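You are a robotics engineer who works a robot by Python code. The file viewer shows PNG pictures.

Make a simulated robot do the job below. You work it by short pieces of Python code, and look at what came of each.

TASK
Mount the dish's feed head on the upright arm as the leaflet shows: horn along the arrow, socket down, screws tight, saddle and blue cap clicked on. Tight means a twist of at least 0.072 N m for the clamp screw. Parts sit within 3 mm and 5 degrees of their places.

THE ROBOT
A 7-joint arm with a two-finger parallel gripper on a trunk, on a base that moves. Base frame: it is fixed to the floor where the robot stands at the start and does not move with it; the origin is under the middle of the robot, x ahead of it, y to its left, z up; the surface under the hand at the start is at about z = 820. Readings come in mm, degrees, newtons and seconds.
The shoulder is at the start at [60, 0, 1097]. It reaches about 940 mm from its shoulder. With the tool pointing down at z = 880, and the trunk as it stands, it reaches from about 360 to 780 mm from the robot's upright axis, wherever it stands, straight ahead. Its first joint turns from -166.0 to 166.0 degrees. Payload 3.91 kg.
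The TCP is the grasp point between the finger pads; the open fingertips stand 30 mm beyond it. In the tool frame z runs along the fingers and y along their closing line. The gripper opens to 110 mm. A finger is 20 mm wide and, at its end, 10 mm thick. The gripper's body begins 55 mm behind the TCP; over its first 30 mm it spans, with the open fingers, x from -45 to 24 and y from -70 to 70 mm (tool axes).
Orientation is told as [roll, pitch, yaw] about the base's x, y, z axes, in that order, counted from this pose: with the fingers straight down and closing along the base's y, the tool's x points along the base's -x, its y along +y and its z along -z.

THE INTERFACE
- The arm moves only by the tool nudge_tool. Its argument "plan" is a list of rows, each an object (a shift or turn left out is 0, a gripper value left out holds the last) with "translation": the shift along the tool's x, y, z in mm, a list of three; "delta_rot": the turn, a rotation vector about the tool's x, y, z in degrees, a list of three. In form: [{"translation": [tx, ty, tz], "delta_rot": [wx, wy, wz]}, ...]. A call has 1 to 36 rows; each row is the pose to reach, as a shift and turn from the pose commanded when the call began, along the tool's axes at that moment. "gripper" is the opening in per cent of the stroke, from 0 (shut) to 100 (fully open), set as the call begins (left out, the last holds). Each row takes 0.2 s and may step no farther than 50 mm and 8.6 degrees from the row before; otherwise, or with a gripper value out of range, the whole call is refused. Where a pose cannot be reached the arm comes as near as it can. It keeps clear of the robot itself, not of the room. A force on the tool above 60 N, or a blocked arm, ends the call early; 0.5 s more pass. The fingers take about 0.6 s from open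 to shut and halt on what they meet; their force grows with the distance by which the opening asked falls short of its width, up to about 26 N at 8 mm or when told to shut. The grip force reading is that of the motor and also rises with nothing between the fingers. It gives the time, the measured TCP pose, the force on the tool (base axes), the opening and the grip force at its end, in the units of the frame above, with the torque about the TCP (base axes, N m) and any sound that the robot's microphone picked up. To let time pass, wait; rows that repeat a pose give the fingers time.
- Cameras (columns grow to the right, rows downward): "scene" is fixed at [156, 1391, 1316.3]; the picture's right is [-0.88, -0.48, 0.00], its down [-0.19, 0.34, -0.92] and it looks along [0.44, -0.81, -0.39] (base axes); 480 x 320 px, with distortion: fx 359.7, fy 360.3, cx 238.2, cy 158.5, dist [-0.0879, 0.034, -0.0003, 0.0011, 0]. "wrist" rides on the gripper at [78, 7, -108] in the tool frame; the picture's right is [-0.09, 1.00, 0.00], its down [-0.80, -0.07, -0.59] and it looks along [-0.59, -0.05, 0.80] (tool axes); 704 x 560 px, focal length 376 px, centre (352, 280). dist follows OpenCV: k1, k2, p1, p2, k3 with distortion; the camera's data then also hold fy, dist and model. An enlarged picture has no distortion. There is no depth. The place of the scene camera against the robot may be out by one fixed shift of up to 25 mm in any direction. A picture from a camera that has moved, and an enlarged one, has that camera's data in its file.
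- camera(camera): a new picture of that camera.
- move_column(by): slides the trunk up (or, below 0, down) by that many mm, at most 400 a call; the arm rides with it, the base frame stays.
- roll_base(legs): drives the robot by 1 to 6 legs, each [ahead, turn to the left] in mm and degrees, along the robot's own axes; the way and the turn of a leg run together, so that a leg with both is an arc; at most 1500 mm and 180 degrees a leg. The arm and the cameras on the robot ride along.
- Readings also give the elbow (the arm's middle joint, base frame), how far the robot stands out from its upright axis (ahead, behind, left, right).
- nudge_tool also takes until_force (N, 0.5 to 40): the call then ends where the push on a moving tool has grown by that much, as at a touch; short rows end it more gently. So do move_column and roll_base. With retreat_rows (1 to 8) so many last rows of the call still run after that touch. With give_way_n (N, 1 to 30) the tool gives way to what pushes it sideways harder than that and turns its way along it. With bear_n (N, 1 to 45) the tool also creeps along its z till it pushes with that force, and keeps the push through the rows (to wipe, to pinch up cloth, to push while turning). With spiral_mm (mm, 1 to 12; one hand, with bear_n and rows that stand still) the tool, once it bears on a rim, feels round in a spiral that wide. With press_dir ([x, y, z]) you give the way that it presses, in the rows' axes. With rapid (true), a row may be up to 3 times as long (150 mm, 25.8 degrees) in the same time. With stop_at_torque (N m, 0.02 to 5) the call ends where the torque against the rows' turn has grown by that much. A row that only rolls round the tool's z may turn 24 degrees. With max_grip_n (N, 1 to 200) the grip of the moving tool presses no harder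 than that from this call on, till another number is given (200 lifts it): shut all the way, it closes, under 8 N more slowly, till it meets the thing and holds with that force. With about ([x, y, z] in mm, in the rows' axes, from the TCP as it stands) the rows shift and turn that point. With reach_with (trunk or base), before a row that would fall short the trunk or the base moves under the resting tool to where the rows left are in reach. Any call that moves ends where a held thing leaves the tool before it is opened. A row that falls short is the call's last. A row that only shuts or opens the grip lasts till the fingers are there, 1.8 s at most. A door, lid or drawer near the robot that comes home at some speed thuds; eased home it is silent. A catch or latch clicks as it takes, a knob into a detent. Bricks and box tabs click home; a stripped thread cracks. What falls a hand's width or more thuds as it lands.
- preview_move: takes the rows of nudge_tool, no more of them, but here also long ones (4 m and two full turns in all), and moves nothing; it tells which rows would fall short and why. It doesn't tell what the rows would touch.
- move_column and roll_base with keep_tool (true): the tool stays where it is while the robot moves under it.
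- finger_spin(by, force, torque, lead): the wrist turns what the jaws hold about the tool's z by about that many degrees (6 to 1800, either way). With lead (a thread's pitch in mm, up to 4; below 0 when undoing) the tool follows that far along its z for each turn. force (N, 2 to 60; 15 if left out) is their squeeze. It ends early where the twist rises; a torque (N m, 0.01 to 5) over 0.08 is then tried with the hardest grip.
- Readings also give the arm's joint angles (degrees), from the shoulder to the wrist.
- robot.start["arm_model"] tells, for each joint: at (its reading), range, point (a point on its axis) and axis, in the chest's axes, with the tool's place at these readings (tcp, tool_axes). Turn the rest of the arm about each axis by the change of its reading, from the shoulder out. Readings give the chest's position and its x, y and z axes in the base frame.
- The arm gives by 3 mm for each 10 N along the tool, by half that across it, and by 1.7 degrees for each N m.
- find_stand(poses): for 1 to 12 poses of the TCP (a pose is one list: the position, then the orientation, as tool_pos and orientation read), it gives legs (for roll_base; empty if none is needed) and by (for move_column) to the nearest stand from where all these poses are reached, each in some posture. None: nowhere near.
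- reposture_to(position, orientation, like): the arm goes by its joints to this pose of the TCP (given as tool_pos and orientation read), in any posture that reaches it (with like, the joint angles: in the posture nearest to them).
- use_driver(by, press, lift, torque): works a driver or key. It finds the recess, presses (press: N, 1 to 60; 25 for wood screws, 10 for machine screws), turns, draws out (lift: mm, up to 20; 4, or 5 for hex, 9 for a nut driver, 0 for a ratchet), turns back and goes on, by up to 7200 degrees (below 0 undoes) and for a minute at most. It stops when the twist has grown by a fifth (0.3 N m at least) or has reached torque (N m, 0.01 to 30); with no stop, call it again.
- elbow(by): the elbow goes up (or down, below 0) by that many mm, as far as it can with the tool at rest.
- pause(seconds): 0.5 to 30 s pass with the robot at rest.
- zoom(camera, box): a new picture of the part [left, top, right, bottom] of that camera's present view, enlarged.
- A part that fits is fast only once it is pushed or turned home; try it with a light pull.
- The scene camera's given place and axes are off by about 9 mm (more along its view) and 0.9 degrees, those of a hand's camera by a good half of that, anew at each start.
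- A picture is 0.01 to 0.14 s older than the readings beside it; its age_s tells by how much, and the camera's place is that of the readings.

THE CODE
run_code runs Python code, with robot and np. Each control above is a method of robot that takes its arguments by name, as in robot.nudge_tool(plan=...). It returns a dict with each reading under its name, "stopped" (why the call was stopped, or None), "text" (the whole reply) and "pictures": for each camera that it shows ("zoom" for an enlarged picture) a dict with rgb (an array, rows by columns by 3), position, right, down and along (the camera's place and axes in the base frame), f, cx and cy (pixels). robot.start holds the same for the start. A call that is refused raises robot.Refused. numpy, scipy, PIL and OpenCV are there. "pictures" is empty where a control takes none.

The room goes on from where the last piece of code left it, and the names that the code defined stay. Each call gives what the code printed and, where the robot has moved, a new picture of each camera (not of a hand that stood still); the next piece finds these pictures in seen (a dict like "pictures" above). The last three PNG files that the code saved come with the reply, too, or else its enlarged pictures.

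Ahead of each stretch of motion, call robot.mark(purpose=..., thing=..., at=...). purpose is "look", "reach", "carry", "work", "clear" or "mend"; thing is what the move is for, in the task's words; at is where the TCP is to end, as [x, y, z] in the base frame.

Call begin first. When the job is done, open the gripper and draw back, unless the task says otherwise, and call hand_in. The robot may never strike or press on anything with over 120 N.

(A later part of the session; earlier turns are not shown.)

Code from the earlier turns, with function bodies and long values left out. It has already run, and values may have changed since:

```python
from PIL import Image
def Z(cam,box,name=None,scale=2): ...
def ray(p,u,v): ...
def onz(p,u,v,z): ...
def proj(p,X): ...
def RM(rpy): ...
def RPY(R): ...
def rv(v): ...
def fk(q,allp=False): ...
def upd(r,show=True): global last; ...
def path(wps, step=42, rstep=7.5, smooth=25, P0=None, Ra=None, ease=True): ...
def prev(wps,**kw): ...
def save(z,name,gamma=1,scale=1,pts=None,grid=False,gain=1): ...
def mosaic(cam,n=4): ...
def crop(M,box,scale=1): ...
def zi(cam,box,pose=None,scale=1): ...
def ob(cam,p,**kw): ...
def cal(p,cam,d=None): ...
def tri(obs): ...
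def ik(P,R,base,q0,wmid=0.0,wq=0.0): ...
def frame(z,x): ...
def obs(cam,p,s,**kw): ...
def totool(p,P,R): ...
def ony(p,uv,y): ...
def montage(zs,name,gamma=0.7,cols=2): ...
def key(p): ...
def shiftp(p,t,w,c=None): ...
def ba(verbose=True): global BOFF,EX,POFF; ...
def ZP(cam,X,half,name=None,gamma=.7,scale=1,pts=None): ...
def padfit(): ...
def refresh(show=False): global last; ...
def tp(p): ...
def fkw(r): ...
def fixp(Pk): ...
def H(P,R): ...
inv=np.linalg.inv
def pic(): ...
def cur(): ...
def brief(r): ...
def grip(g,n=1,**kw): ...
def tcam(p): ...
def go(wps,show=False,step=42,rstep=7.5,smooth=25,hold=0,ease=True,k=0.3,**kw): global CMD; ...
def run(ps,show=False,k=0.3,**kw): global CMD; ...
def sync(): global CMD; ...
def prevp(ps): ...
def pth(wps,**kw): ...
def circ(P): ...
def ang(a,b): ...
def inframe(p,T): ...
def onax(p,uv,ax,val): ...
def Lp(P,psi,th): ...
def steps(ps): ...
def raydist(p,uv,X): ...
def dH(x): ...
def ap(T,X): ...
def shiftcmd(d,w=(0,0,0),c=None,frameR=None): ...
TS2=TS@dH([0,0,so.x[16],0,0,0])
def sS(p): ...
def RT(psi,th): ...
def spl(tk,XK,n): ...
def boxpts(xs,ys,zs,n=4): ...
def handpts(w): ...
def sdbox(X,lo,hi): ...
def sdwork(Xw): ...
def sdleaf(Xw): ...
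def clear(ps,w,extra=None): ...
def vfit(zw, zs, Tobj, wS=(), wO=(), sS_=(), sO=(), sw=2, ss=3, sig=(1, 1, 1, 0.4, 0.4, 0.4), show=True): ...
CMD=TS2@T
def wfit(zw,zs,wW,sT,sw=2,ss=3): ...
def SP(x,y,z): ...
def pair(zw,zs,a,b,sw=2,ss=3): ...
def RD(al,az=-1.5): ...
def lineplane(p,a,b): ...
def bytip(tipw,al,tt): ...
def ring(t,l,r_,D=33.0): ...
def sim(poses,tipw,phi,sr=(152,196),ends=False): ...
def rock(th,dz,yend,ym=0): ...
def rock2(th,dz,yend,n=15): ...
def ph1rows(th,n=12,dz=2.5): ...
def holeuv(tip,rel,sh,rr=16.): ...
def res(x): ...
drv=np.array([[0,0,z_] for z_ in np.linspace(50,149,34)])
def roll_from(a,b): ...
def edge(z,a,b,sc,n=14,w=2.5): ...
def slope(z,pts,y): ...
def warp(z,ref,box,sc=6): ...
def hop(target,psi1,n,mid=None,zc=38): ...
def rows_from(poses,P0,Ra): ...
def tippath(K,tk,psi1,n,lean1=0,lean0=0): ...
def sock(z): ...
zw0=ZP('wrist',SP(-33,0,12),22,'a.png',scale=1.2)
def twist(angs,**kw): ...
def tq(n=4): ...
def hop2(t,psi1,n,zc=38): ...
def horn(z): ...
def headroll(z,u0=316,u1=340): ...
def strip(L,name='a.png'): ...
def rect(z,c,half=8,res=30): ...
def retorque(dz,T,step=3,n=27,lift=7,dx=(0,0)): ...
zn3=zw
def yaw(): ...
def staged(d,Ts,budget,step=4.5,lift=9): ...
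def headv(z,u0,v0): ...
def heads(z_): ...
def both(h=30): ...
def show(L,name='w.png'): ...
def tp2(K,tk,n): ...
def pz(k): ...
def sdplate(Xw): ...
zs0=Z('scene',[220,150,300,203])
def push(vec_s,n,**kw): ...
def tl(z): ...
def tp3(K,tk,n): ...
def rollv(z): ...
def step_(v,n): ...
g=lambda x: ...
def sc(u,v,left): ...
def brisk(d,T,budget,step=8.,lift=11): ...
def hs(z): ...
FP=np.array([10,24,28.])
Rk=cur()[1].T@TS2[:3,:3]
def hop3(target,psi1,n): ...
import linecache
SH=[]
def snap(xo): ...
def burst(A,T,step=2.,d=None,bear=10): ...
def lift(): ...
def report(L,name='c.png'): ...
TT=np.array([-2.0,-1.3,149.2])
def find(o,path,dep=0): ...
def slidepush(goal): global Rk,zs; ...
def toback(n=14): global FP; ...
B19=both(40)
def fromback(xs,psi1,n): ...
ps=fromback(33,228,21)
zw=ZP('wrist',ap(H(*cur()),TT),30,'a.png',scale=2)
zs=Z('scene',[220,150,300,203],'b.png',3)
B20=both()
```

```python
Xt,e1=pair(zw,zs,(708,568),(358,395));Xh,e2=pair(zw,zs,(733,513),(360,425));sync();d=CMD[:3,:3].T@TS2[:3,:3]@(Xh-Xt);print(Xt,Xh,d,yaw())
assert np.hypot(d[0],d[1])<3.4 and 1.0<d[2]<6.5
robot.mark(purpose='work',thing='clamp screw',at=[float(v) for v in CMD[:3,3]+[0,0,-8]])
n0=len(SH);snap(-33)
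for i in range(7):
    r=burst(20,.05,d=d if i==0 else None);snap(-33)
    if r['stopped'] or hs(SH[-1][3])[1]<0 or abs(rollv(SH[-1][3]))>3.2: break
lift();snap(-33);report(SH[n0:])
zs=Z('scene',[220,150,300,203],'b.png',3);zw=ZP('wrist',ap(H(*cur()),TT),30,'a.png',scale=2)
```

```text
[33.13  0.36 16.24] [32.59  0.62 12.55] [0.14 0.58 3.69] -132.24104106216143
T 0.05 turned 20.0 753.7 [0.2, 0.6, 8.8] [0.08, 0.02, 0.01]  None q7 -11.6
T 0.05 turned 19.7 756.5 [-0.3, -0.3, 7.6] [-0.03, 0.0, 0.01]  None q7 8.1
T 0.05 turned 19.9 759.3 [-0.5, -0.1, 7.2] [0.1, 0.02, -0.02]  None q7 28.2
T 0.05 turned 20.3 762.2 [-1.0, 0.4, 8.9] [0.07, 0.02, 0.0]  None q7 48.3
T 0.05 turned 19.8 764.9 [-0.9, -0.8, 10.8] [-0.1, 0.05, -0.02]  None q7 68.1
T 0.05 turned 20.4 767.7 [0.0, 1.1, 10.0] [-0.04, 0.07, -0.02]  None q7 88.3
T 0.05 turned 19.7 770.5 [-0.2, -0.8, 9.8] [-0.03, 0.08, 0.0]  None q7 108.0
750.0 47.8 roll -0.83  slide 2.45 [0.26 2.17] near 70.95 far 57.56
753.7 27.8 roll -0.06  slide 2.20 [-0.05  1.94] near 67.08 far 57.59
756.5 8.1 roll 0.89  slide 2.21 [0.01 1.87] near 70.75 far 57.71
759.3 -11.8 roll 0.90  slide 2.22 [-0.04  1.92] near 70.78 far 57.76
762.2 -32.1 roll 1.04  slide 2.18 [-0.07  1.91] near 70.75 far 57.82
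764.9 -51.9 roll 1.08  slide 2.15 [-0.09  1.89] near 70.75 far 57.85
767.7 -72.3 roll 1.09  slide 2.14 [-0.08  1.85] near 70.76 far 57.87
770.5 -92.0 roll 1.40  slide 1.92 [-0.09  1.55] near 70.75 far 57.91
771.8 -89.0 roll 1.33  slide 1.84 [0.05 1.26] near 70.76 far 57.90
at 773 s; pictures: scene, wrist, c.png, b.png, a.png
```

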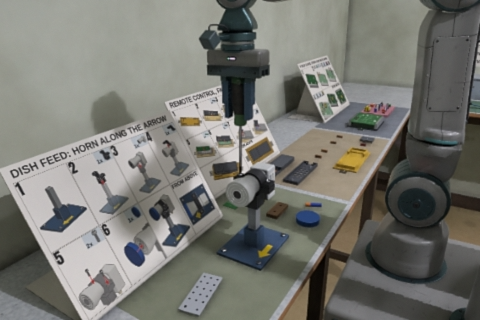

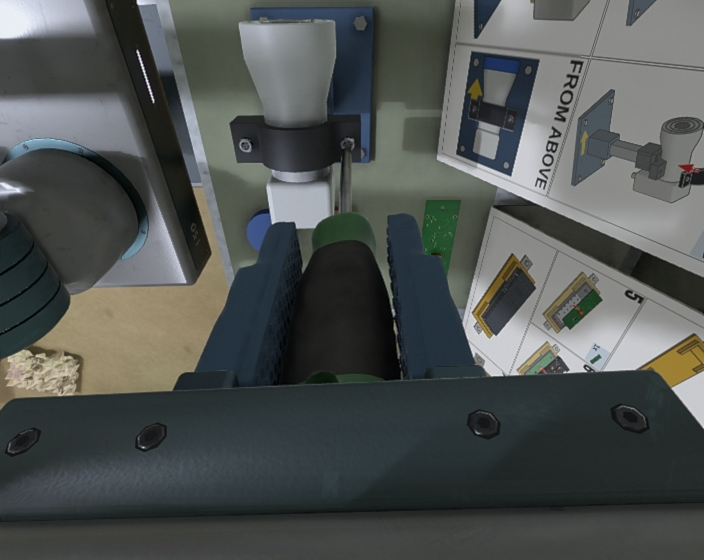

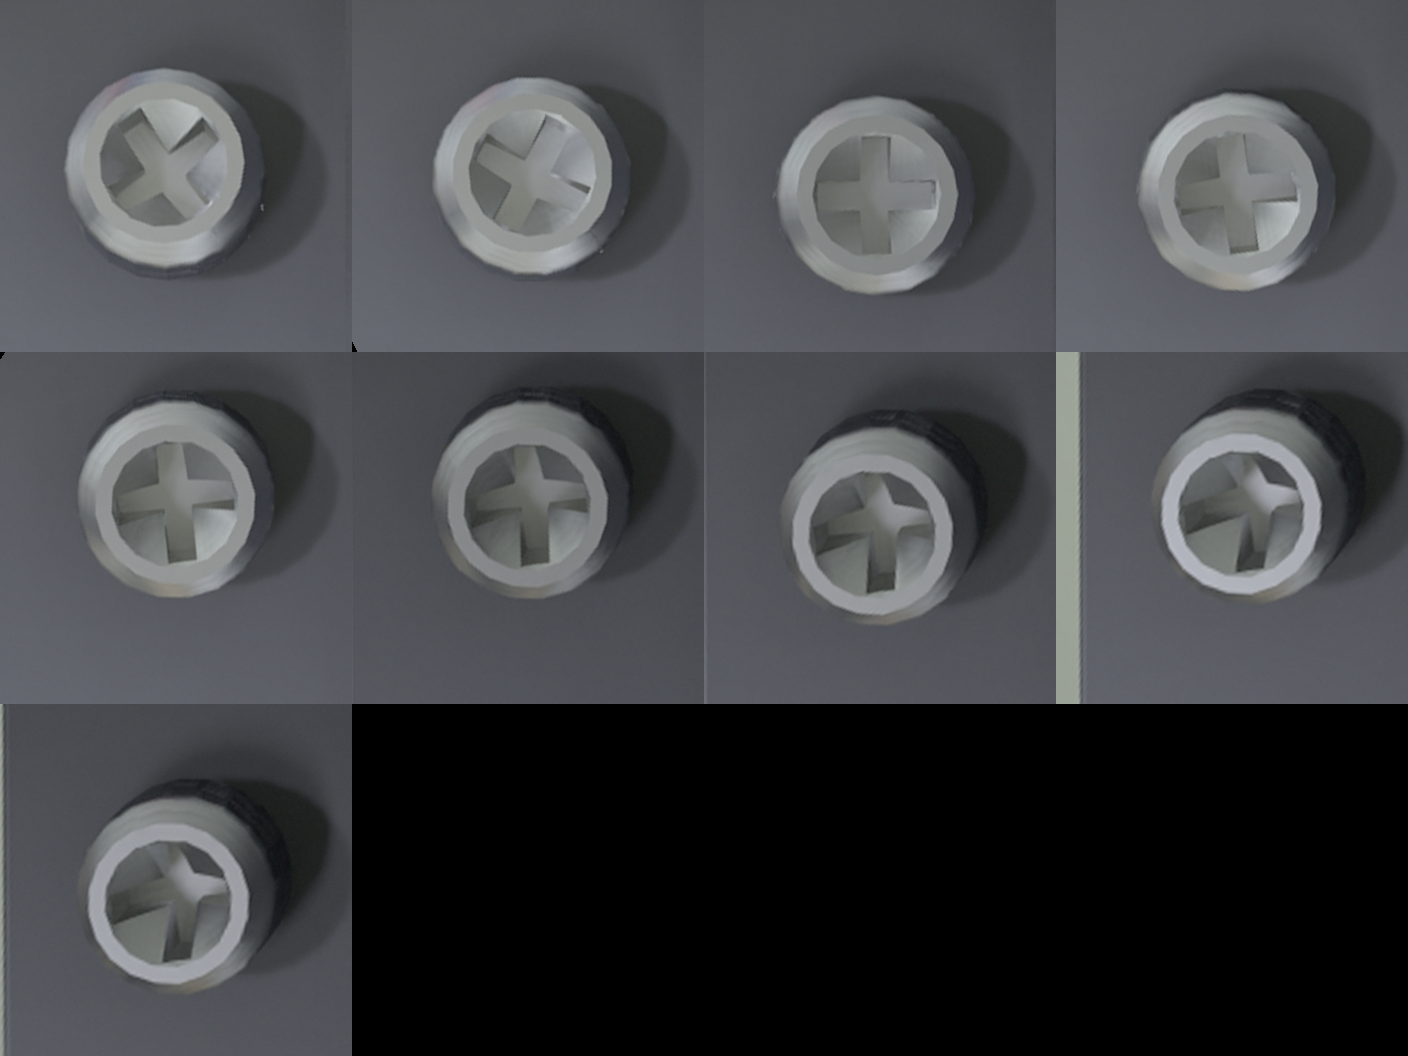

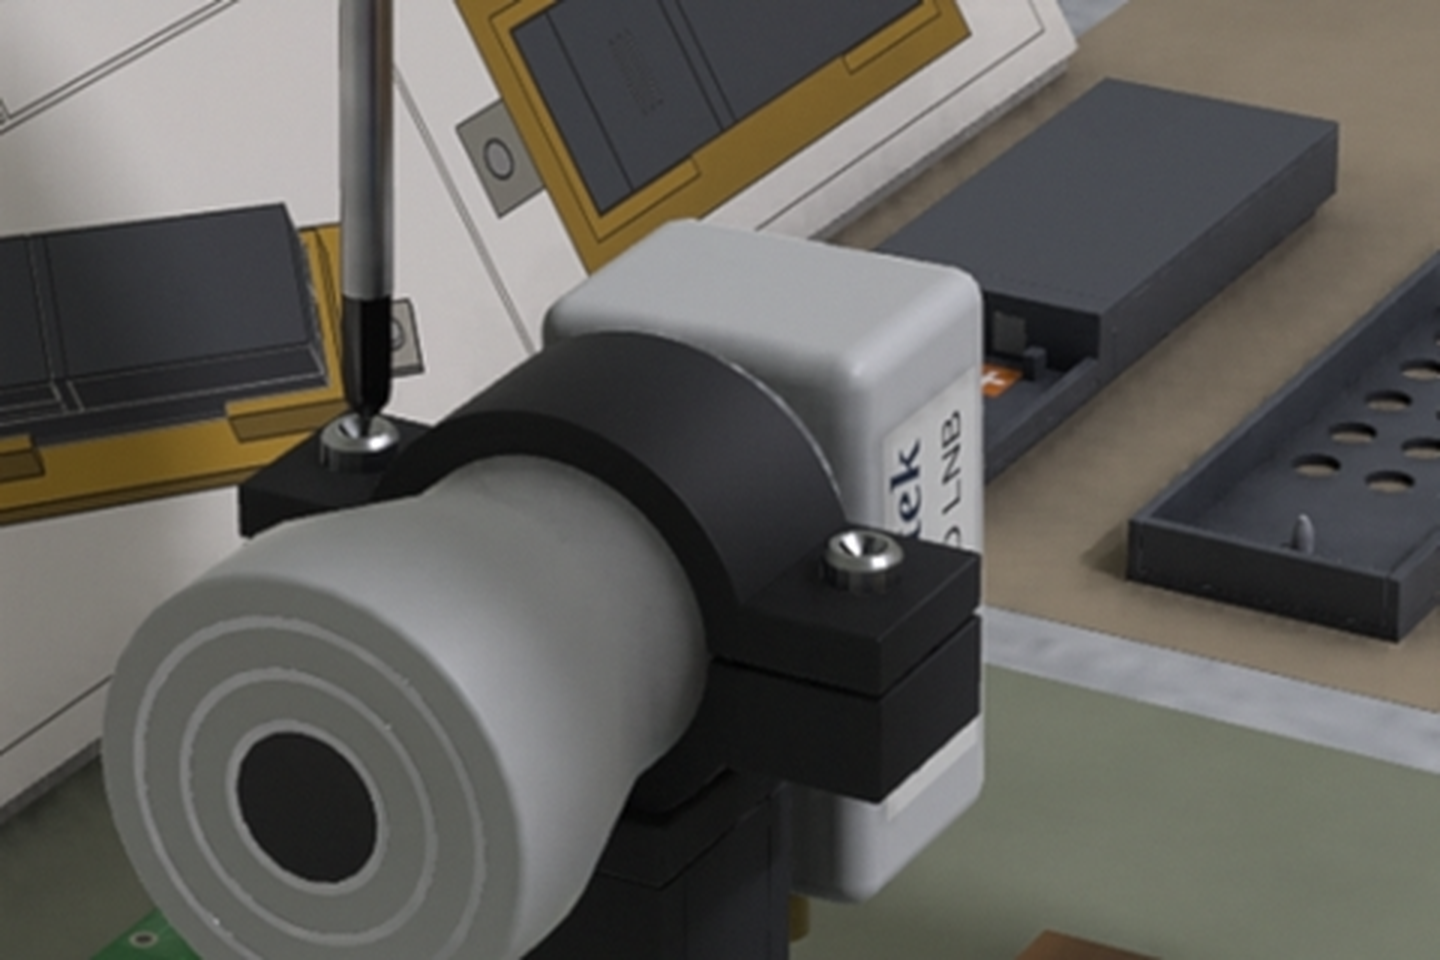

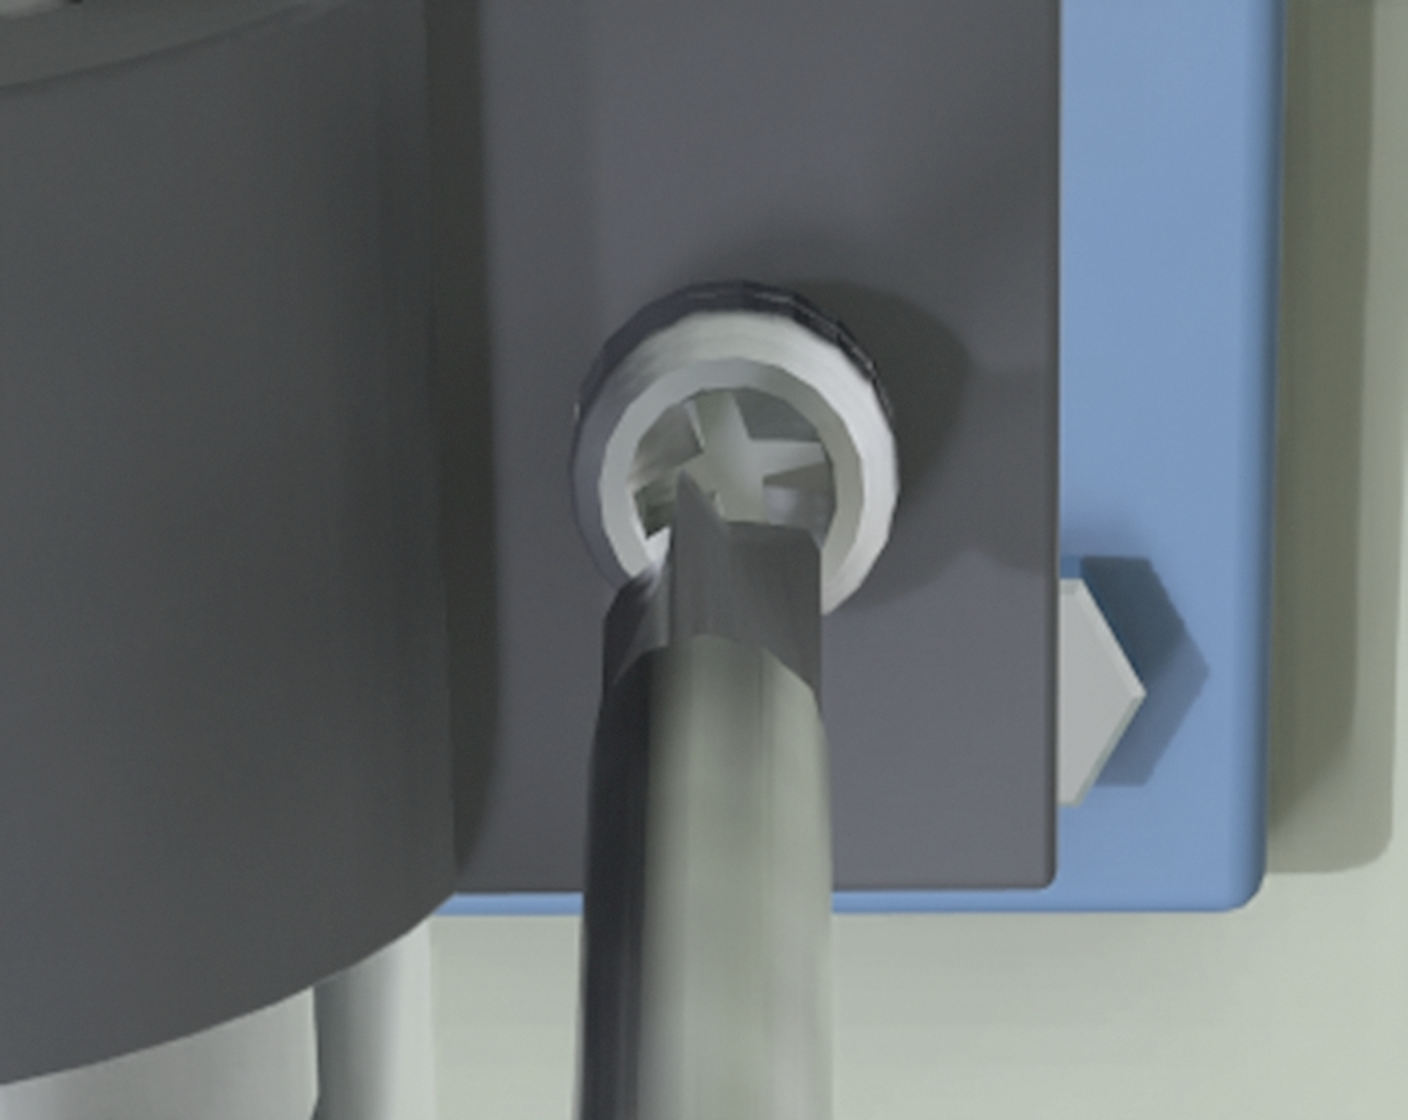

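```python
Xt,e1=pair(zw,zs,(712,555),(367,416));Xh,e2=pair(zw,zs,(732,489),(360,428));sync();d=CMD[:3,:3].T@TS2[:3,:3]@(Xh-Xt);print(Xt,Xh,d,yaw())
assert np.hypot(d[0],d[1])<3.4 and 0.3<d[2]<6.5
robot.mark(purpose='work',thing='clamp screw',at=[float(v) for v in CMD[:3,3]+[0,0,-5]])
n0=len(SH)-1
r=burst(40,.10,d=d);snap(-33)
lift();snap(-33);report(SH[n0:])
zs=Z('scene',[220,150,300,203],'b.png',3);zw=ZP('wrist',ap(H(*cur()),TT),30,'a.png',scale=2);print(yaw())
```

```text
[32.49 -1.93 12.89] [32.89 -0.63 11.71] [1.27 0.5  1.18] 90.8534740109373
T 0.1 turned 23.3 776.9 [0.6, 0.2, -0.4] [-0.01, 0.0, 0.15] stopped in row 18: t None q7 128.3
771.8 -89.0 roll 1.33  slide 1.84 [0.05 1.26] near 70.76 far 57.90
776.9 -112.3 roll 1.78  slide 1.36 [0.   0.94] near 70.77 far 57.91
778.0 -109.4 roll 1.71  slide 1.34 [0.11 0.79] near 70.76 far 57.91
70.62568467443653
at 779 s; pictures: scene, wrist, c.png, b.png, a.png
```

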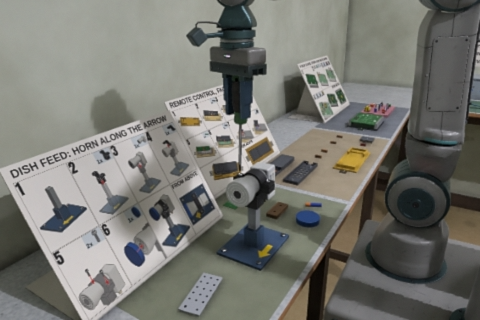

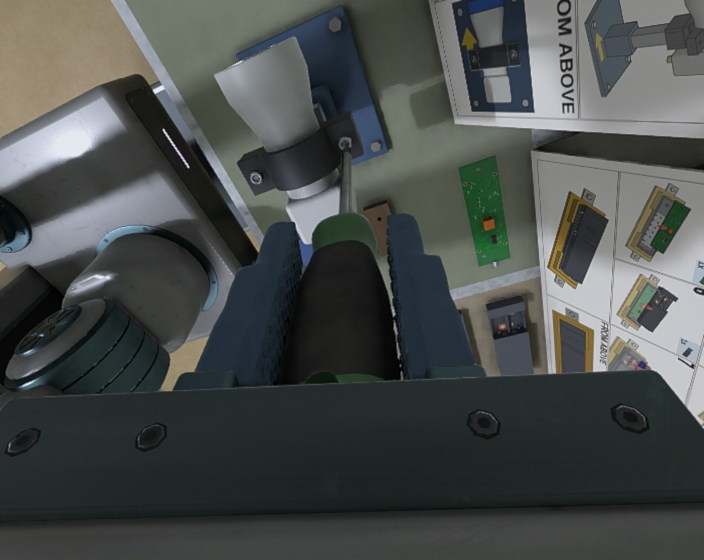

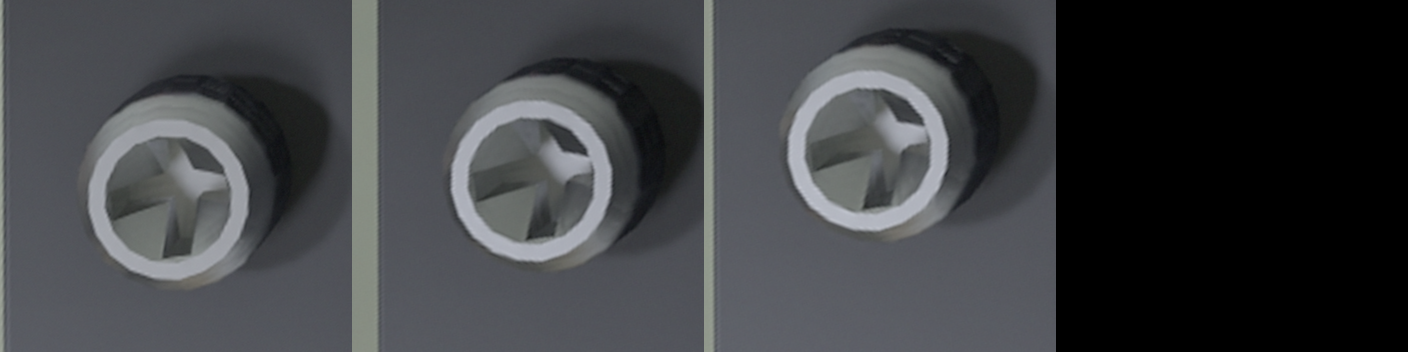

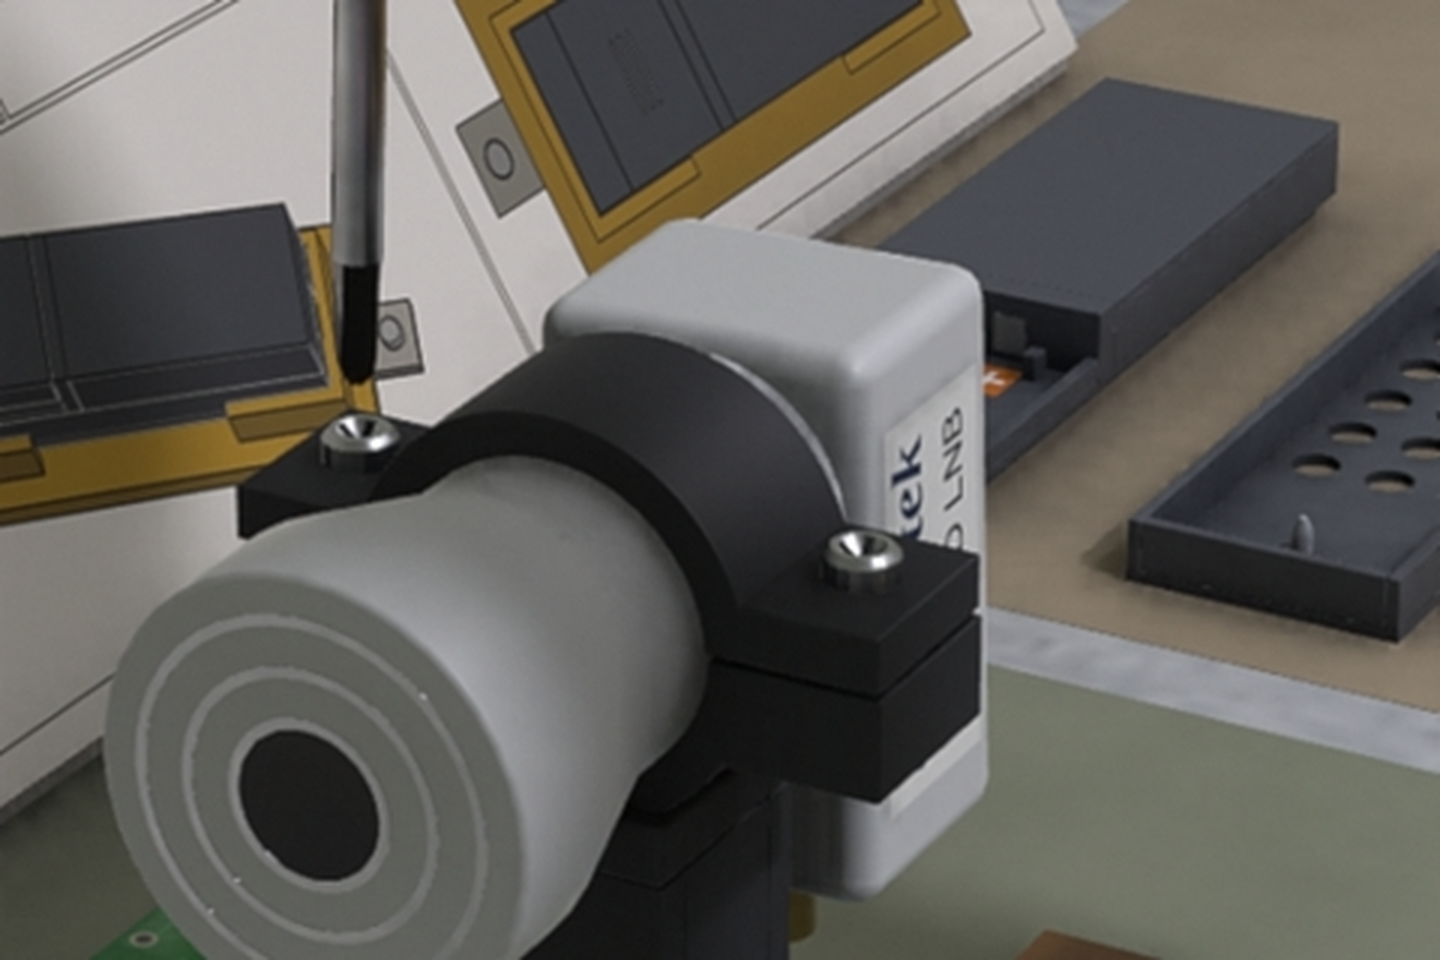

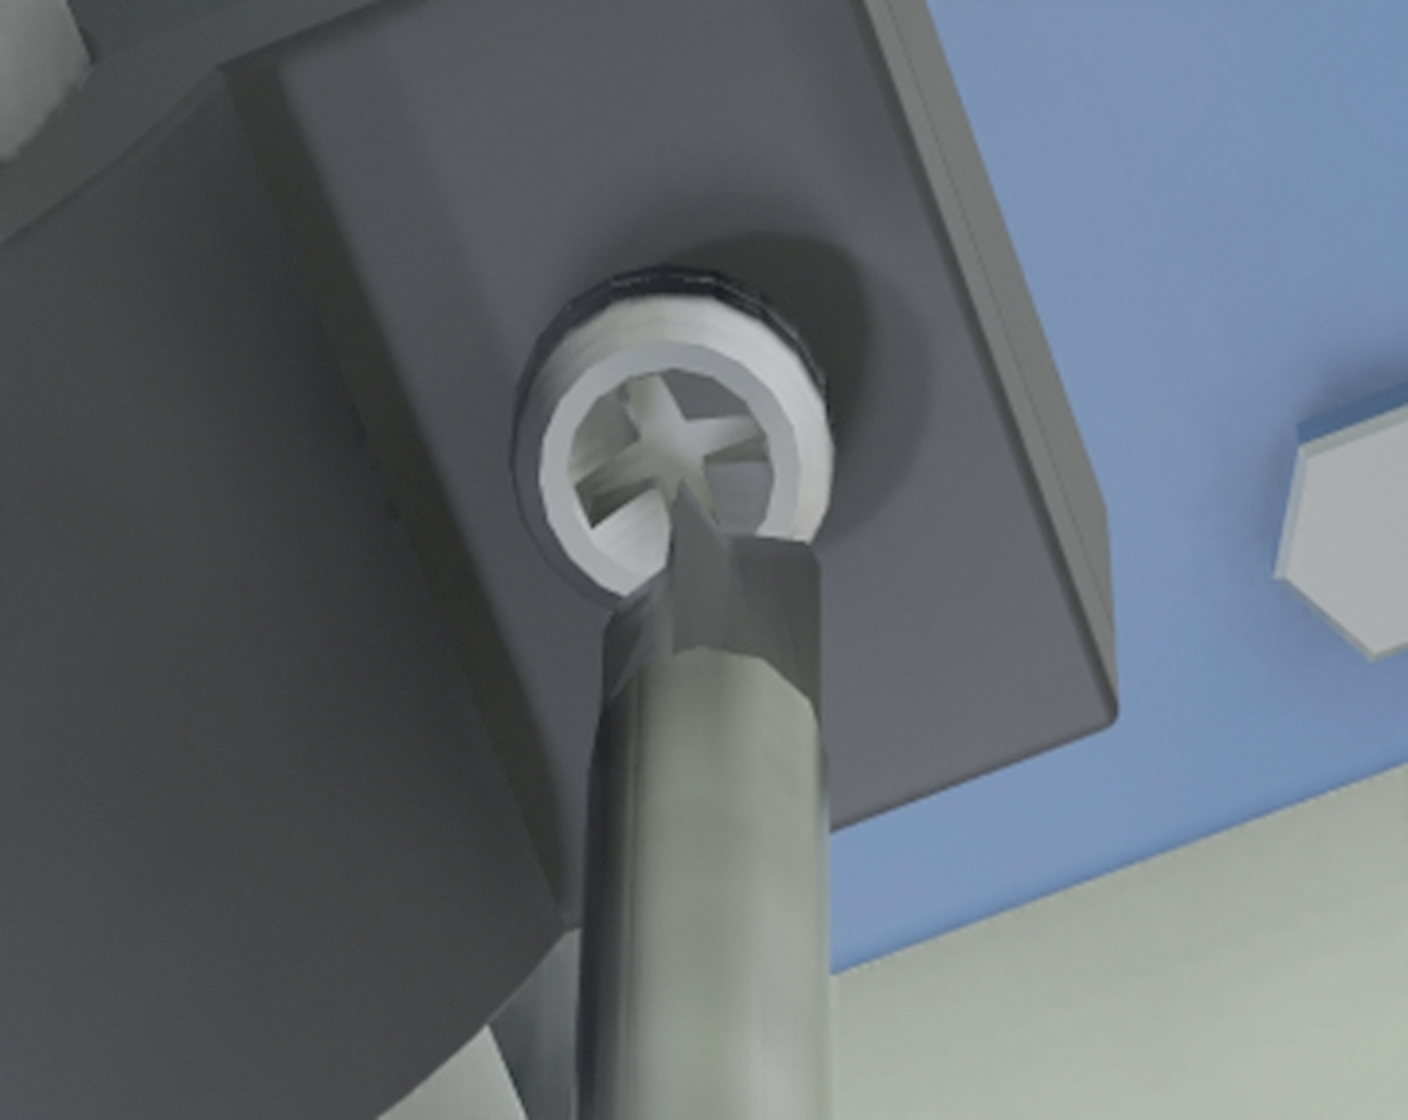

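```python
s1=np.mean([Z('scene',[220,150,300,203])['rgb'] for i in range(4)],0)
def ears(s): return np.hstack([s[125:205,65:145],s[170:250,255:335]])
Image.fromarray(g(np.vstack([ears(s1),ears(zs0['rgb'])]))).resize((1280,1280),Image.BICUBIC).save('c.png')
z1=ZP('wrist',SP(-33,3,4),40);z2=ZP('wrist',SP(33,3,4),40)
Image.fromarray(g(np.hstack([z1['rgb'],z2['rgb']]))).save('b.png')
zl3=Z('wrist',[530,0,660,103]);Image.fromarray(g(zl3['rgb'])).save('a.png')
```

```text
at 779 s; pictures: c.png, b.png, a.png
```

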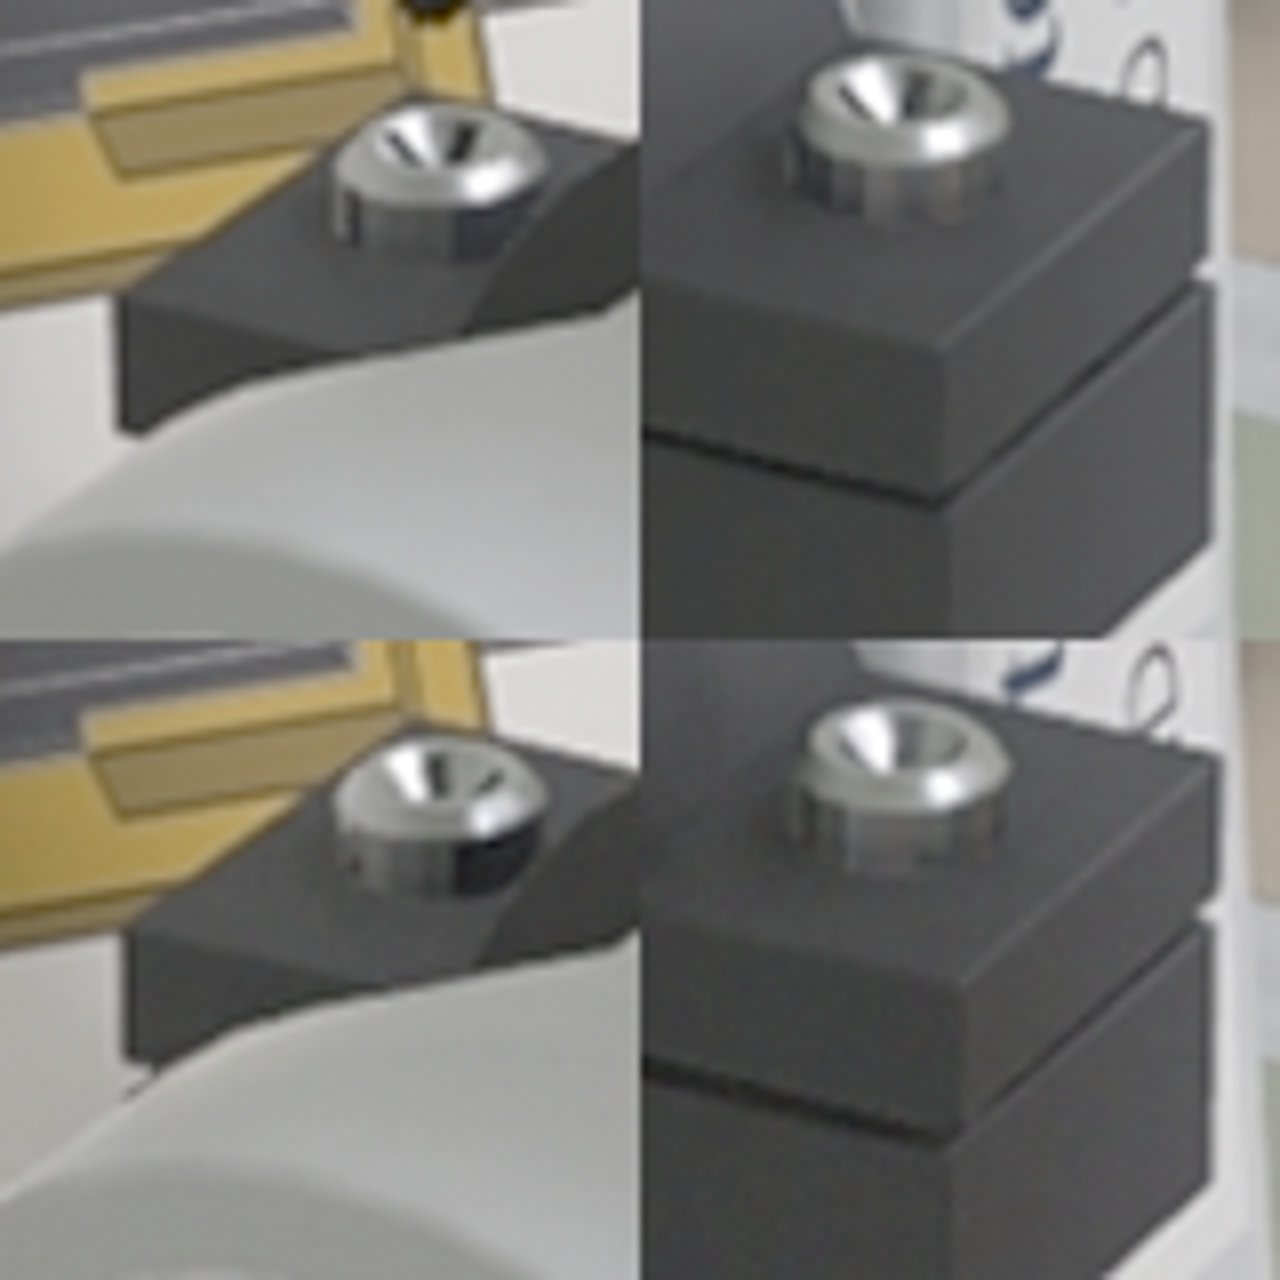

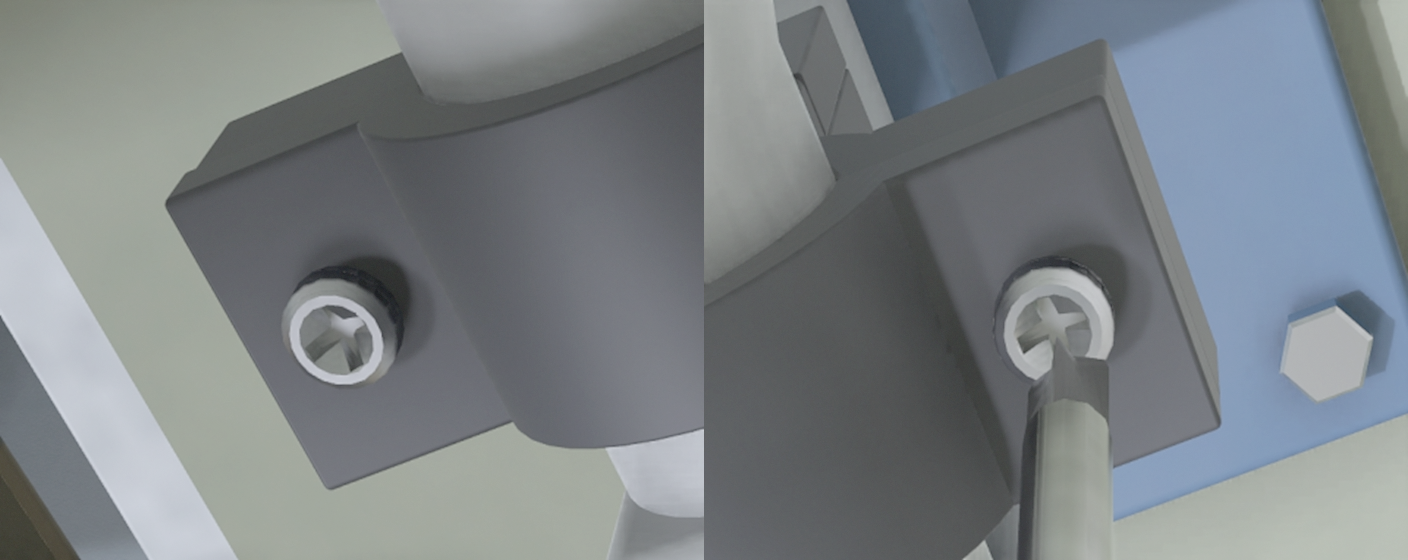

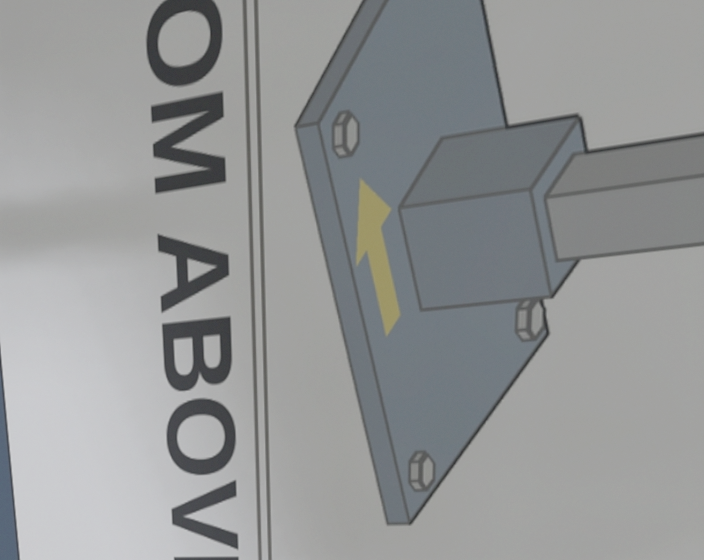

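```python
def find(o,path,dep=0):
    if isinstance(o,dict):
        if 'rgb' in o and 'position' in o: yield path,o
        elif dep<2:
            for k,v in list(o.items()): yield from find(v,path+'['+repr(k)+']',dep+1)
    elif isinstance(o,(list,tuple)) and dep<2 and len(o)<60:
        for k,v in enumerate(o): yield from find(v,path+'[%d]'%k,dep+1)
ALL=[(p,o) for k,v in list(globals().items()) if k not in ('robot','ALL','__builtins__','SH') for p,o in find(v,k)]
print([p for p,o in ALL if o['f']>1500 and abs(o['position'][1]-1391)<60])
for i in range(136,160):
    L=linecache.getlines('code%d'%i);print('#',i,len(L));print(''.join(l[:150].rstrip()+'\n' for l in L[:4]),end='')
```

```text
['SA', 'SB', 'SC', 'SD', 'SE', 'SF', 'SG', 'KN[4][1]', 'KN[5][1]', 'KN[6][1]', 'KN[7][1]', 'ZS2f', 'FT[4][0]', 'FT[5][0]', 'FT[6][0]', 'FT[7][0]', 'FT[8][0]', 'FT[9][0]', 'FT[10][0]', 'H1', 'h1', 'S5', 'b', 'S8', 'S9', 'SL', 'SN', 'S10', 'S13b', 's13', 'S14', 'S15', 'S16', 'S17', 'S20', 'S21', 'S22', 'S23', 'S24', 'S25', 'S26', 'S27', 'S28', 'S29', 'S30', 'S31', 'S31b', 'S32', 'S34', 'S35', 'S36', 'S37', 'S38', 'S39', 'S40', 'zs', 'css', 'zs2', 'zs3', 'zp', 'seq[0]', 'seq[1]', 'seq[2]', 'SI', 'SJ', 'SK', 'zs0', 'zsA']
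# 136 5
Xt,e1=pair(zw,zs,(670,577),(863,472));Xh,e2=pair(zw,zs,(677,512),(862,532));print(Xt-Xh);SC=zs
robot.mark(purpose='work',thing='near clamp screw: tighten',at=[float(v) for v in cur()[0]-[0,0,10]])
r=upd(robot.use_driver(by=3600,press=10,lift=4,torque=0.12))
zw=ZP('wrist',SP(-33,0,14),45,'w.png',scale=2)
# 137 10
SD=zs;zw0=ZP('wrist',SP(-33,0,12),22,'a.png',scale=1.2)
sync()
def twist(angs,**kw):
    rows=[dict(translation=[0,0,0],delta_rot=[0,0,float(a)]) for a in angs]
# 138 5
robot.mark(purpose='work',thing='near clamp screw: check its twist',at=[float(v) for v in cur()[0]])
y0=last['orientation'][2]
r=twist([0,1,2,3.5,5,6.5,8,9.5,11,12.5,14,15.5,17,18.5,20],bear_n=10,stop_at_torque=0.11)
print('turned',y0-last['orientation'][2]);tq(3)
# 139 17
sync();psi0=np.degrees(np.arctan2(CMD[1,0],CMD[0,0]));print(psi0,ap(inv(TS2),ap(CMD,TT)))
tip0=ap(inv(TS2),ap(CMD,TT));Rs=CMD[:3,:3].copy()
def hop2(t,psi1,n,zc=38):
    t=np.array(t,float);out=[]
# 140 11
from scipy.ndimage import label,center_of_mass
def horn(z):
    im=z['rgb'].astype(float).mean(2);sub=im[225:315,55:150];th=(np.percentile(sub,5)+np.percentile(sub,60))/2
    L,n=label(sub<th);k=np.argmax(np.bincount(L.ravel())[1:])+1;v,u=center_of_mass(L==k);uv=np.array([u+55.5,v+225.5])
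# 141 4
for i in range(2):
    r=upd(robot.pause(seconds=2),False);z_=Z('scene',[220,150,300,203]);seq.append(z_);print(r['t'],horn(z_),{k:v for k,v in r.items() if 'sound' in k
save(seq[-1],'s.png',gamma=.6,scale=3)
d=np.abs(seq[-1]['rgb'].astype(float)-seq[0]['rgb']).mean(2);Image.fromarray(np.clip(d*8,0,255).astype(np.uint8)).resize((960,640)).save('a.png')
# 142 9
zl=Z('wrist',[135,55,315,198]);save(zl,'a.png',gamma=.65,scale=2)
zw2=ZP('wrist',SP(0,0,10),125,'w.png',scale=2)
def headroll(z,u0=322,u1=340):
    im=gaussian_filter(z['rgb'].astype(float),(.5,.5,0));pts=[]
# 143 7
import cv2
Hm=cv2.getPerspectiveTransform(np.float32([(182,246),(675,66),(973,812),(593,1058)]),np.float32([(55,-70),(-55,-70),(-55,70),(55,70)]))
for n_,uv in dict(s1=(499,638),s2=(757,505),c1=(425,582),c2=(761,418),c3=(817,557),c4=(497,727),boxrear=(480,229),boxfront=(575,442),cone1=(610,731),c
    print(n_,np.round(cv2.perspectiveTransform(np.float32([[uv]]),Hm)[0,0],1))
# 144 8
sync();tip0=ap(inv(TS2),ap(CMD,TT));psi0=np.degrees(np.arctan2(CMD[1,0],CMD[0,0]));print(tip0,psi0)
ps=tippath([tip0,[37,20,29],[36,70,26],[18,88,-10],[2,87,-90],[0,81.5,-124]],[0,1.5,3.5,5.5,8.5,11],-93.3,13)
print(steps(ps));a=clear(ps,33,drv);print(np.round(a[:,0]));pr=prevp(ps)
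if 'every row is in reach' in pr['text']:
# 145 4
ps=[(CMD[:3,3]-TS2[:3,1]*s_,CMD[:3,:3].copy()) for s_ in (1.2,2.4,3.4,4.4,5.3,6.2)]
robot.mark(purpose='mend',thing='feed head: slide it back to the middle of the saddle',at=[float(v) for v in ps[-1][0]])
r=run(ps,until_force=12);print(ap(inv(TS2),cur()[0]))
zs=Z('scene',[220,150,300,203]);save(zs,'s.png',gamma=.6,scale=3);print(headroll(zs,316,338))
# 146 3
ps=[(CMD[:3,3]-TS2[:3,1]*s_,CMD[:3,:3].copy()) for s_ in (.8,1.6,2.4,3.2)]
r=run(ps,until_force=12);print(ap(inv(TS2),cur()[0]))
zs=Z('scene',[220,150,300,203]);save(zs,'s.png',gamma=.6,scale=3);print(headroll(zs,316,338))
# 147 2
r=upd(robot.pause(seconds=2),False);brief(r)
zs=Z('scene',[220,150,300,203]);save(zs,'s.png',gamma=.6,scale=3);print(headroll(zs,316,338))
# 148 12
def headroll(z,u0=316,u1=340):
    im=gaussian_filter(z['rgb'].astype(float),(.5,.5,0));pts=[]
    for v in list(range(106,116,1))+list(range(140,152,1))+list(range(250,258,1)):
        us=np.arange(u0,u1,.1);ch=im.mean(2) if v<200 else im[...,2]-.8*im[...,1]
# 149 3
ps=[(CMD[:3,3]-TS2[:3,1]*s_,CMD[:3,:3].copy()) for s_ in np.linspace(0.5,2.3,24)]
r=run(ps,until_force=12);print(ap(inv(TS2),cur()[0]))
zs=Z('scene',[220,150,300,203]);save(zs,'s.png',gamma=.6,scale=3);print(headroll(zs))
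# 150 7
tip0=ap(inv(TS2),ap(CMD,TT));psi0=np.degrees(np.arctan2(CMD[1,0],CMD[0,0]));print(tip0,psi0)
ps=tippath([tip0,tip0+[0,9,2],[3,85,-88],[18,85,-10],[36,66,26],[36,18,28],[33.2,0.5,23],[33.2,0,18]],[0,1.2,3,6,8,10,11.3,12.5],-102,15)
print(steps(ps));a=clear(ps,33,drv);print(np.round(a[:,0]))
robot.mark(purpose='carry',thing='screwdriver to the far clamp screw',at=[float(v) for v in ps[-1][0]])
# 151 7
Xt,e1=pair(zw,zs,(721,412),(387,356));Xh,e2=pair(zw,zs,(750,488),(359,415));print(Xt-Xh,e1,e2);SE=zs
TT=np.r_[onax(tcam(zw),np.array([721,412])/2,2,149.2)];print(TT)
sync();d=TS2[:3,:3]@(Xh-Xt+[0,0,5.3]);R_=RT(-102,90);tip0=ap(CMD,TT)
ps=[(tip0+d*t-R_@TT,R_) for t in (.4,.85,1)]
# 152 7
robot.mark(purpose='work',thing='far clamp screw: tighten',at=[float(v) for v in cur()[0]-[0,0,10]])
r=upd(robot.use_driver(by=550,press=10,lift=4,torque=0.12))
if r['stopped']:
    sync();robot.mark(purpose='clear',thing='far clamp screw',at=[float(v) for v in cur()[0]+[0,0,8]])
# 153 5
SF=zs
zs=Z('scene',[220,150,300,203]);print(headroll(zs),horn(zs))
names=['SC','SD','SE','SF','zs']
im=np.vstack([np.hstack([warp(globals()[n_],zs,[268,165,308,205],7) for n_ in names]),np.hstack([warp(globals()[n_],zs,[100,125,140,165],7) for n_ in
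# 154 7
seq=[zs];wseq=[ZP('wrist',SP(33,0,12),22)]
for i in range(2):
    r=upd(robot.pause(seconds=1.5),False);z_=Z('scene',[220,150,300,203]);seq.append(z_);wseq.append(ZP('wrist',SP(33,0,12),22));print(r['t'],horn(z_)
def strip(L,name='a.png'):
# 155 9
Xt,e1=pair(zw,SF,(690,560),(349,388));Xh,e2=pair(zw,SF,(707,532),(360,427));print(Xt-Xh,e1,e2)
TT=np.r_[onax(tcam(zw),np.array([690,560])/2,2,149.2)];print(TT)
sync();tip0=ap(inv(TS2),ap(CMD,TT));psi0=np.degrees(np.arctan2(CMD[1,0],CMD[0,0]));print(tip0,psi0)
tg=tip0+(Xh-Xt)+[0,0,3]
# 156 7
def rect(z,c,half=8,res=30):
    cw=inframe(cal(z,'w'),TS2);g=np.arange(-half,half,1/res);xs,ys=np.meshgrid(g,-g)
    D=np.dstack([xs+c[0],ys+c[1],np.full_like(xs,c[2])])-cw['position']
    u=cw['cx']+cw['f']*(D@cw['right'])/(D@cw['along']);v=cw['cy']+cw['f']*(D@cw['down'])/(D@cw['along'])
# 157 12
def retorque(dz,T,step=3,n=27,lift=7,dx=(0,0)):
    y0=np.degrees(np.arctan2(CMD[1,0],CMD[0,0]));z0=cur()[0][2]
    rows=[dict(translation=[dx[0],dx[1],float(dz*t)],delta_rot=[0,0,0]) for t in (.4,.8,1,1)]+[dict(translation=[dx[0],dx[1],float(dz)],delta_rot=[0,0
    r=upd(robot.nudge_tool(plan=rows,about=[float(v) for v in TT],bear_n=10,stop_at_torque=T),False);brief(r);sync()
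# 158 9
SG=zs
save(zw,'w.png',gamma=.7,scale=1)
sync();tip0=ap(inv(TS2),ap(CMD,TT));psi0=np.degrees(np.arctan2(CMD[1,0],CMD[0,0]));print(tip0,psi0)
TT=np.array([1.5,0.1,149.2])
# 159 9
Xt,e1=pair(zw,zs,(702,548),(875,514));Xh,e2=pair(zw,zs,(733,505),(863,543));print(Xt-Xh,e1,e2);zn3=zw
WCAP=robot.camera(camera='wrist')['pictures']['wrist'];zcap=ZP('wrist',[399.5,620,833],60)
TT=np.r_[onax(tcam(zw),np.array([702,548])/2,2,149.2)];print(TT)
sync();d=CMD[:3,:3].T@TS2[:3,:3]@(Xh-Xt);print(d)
at 779 s; pictures: none, as the robot has not moved
```

```python
names=['SC','SD','SE','SF','SG','SI','SJ','SK','zs0','zs']
def std(z):
    o=dict(zs);o['rgb']=warp(z,zs,[0,0,480,320],1);return o
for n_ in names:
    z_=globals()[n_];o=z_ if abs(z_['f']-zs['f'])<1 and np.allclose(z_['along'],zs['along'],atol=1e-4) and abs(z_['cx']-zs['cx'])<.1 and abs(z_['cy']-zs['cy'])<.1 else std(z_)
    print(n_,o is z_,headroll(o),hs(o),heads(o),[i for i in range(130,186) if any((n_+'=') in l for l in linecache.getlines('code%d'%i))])
im=np.vstack([np.hstack([warp(globals()[n_],zs,[268,168,332,240],4) for n_ in nn]) for nn in (names[:5],names[5:])]+[np.hstack([warp(globals()[n_],zs,[74,128,138,190],4) for n_ in nn]) for nn in (names[:5],names[5:])])
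Image.fromarray(g(im)).save('a.png')
Image.fromarray(np.hstack([rect(zw0,[-33,0,12],res=22),rect(zn3,[-33,0,12],res=22)])).save('b.png')
```

```text
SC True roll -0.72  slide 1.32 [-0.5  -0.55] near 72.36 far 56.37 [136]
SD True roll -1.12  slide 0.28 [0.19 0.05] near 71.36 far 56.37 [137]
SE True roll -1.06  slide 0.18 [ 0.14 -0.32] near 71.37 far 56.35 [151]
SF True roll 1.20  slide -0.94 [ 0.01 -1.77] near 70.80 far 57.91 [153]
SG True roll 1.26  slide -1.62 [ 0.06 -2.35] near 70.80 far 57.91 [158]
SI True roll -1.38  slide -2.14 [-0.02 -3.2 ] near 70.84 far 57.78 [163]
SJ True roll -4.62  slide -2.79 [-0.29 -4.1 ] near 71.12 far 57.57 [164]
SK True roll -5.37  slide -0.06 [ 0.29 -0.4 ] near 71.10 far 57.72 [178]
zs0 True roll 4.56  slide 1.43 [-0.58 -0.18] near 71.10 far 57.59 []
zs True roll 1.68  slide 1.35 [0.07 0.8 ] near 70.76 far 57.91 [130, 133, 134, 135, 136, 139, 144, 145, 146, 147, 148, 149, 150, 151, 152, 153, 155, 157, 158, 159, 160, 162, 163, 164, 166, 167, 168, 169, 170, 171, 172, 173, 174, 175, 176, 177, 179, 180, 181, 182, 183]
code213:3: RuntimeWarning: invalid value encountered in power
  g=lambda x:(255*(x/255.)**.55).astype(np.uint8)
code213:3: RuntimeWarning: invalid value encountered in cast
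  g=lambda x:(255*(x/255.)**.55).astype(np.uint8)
at 779 s; pictures: a.png, b.png
```

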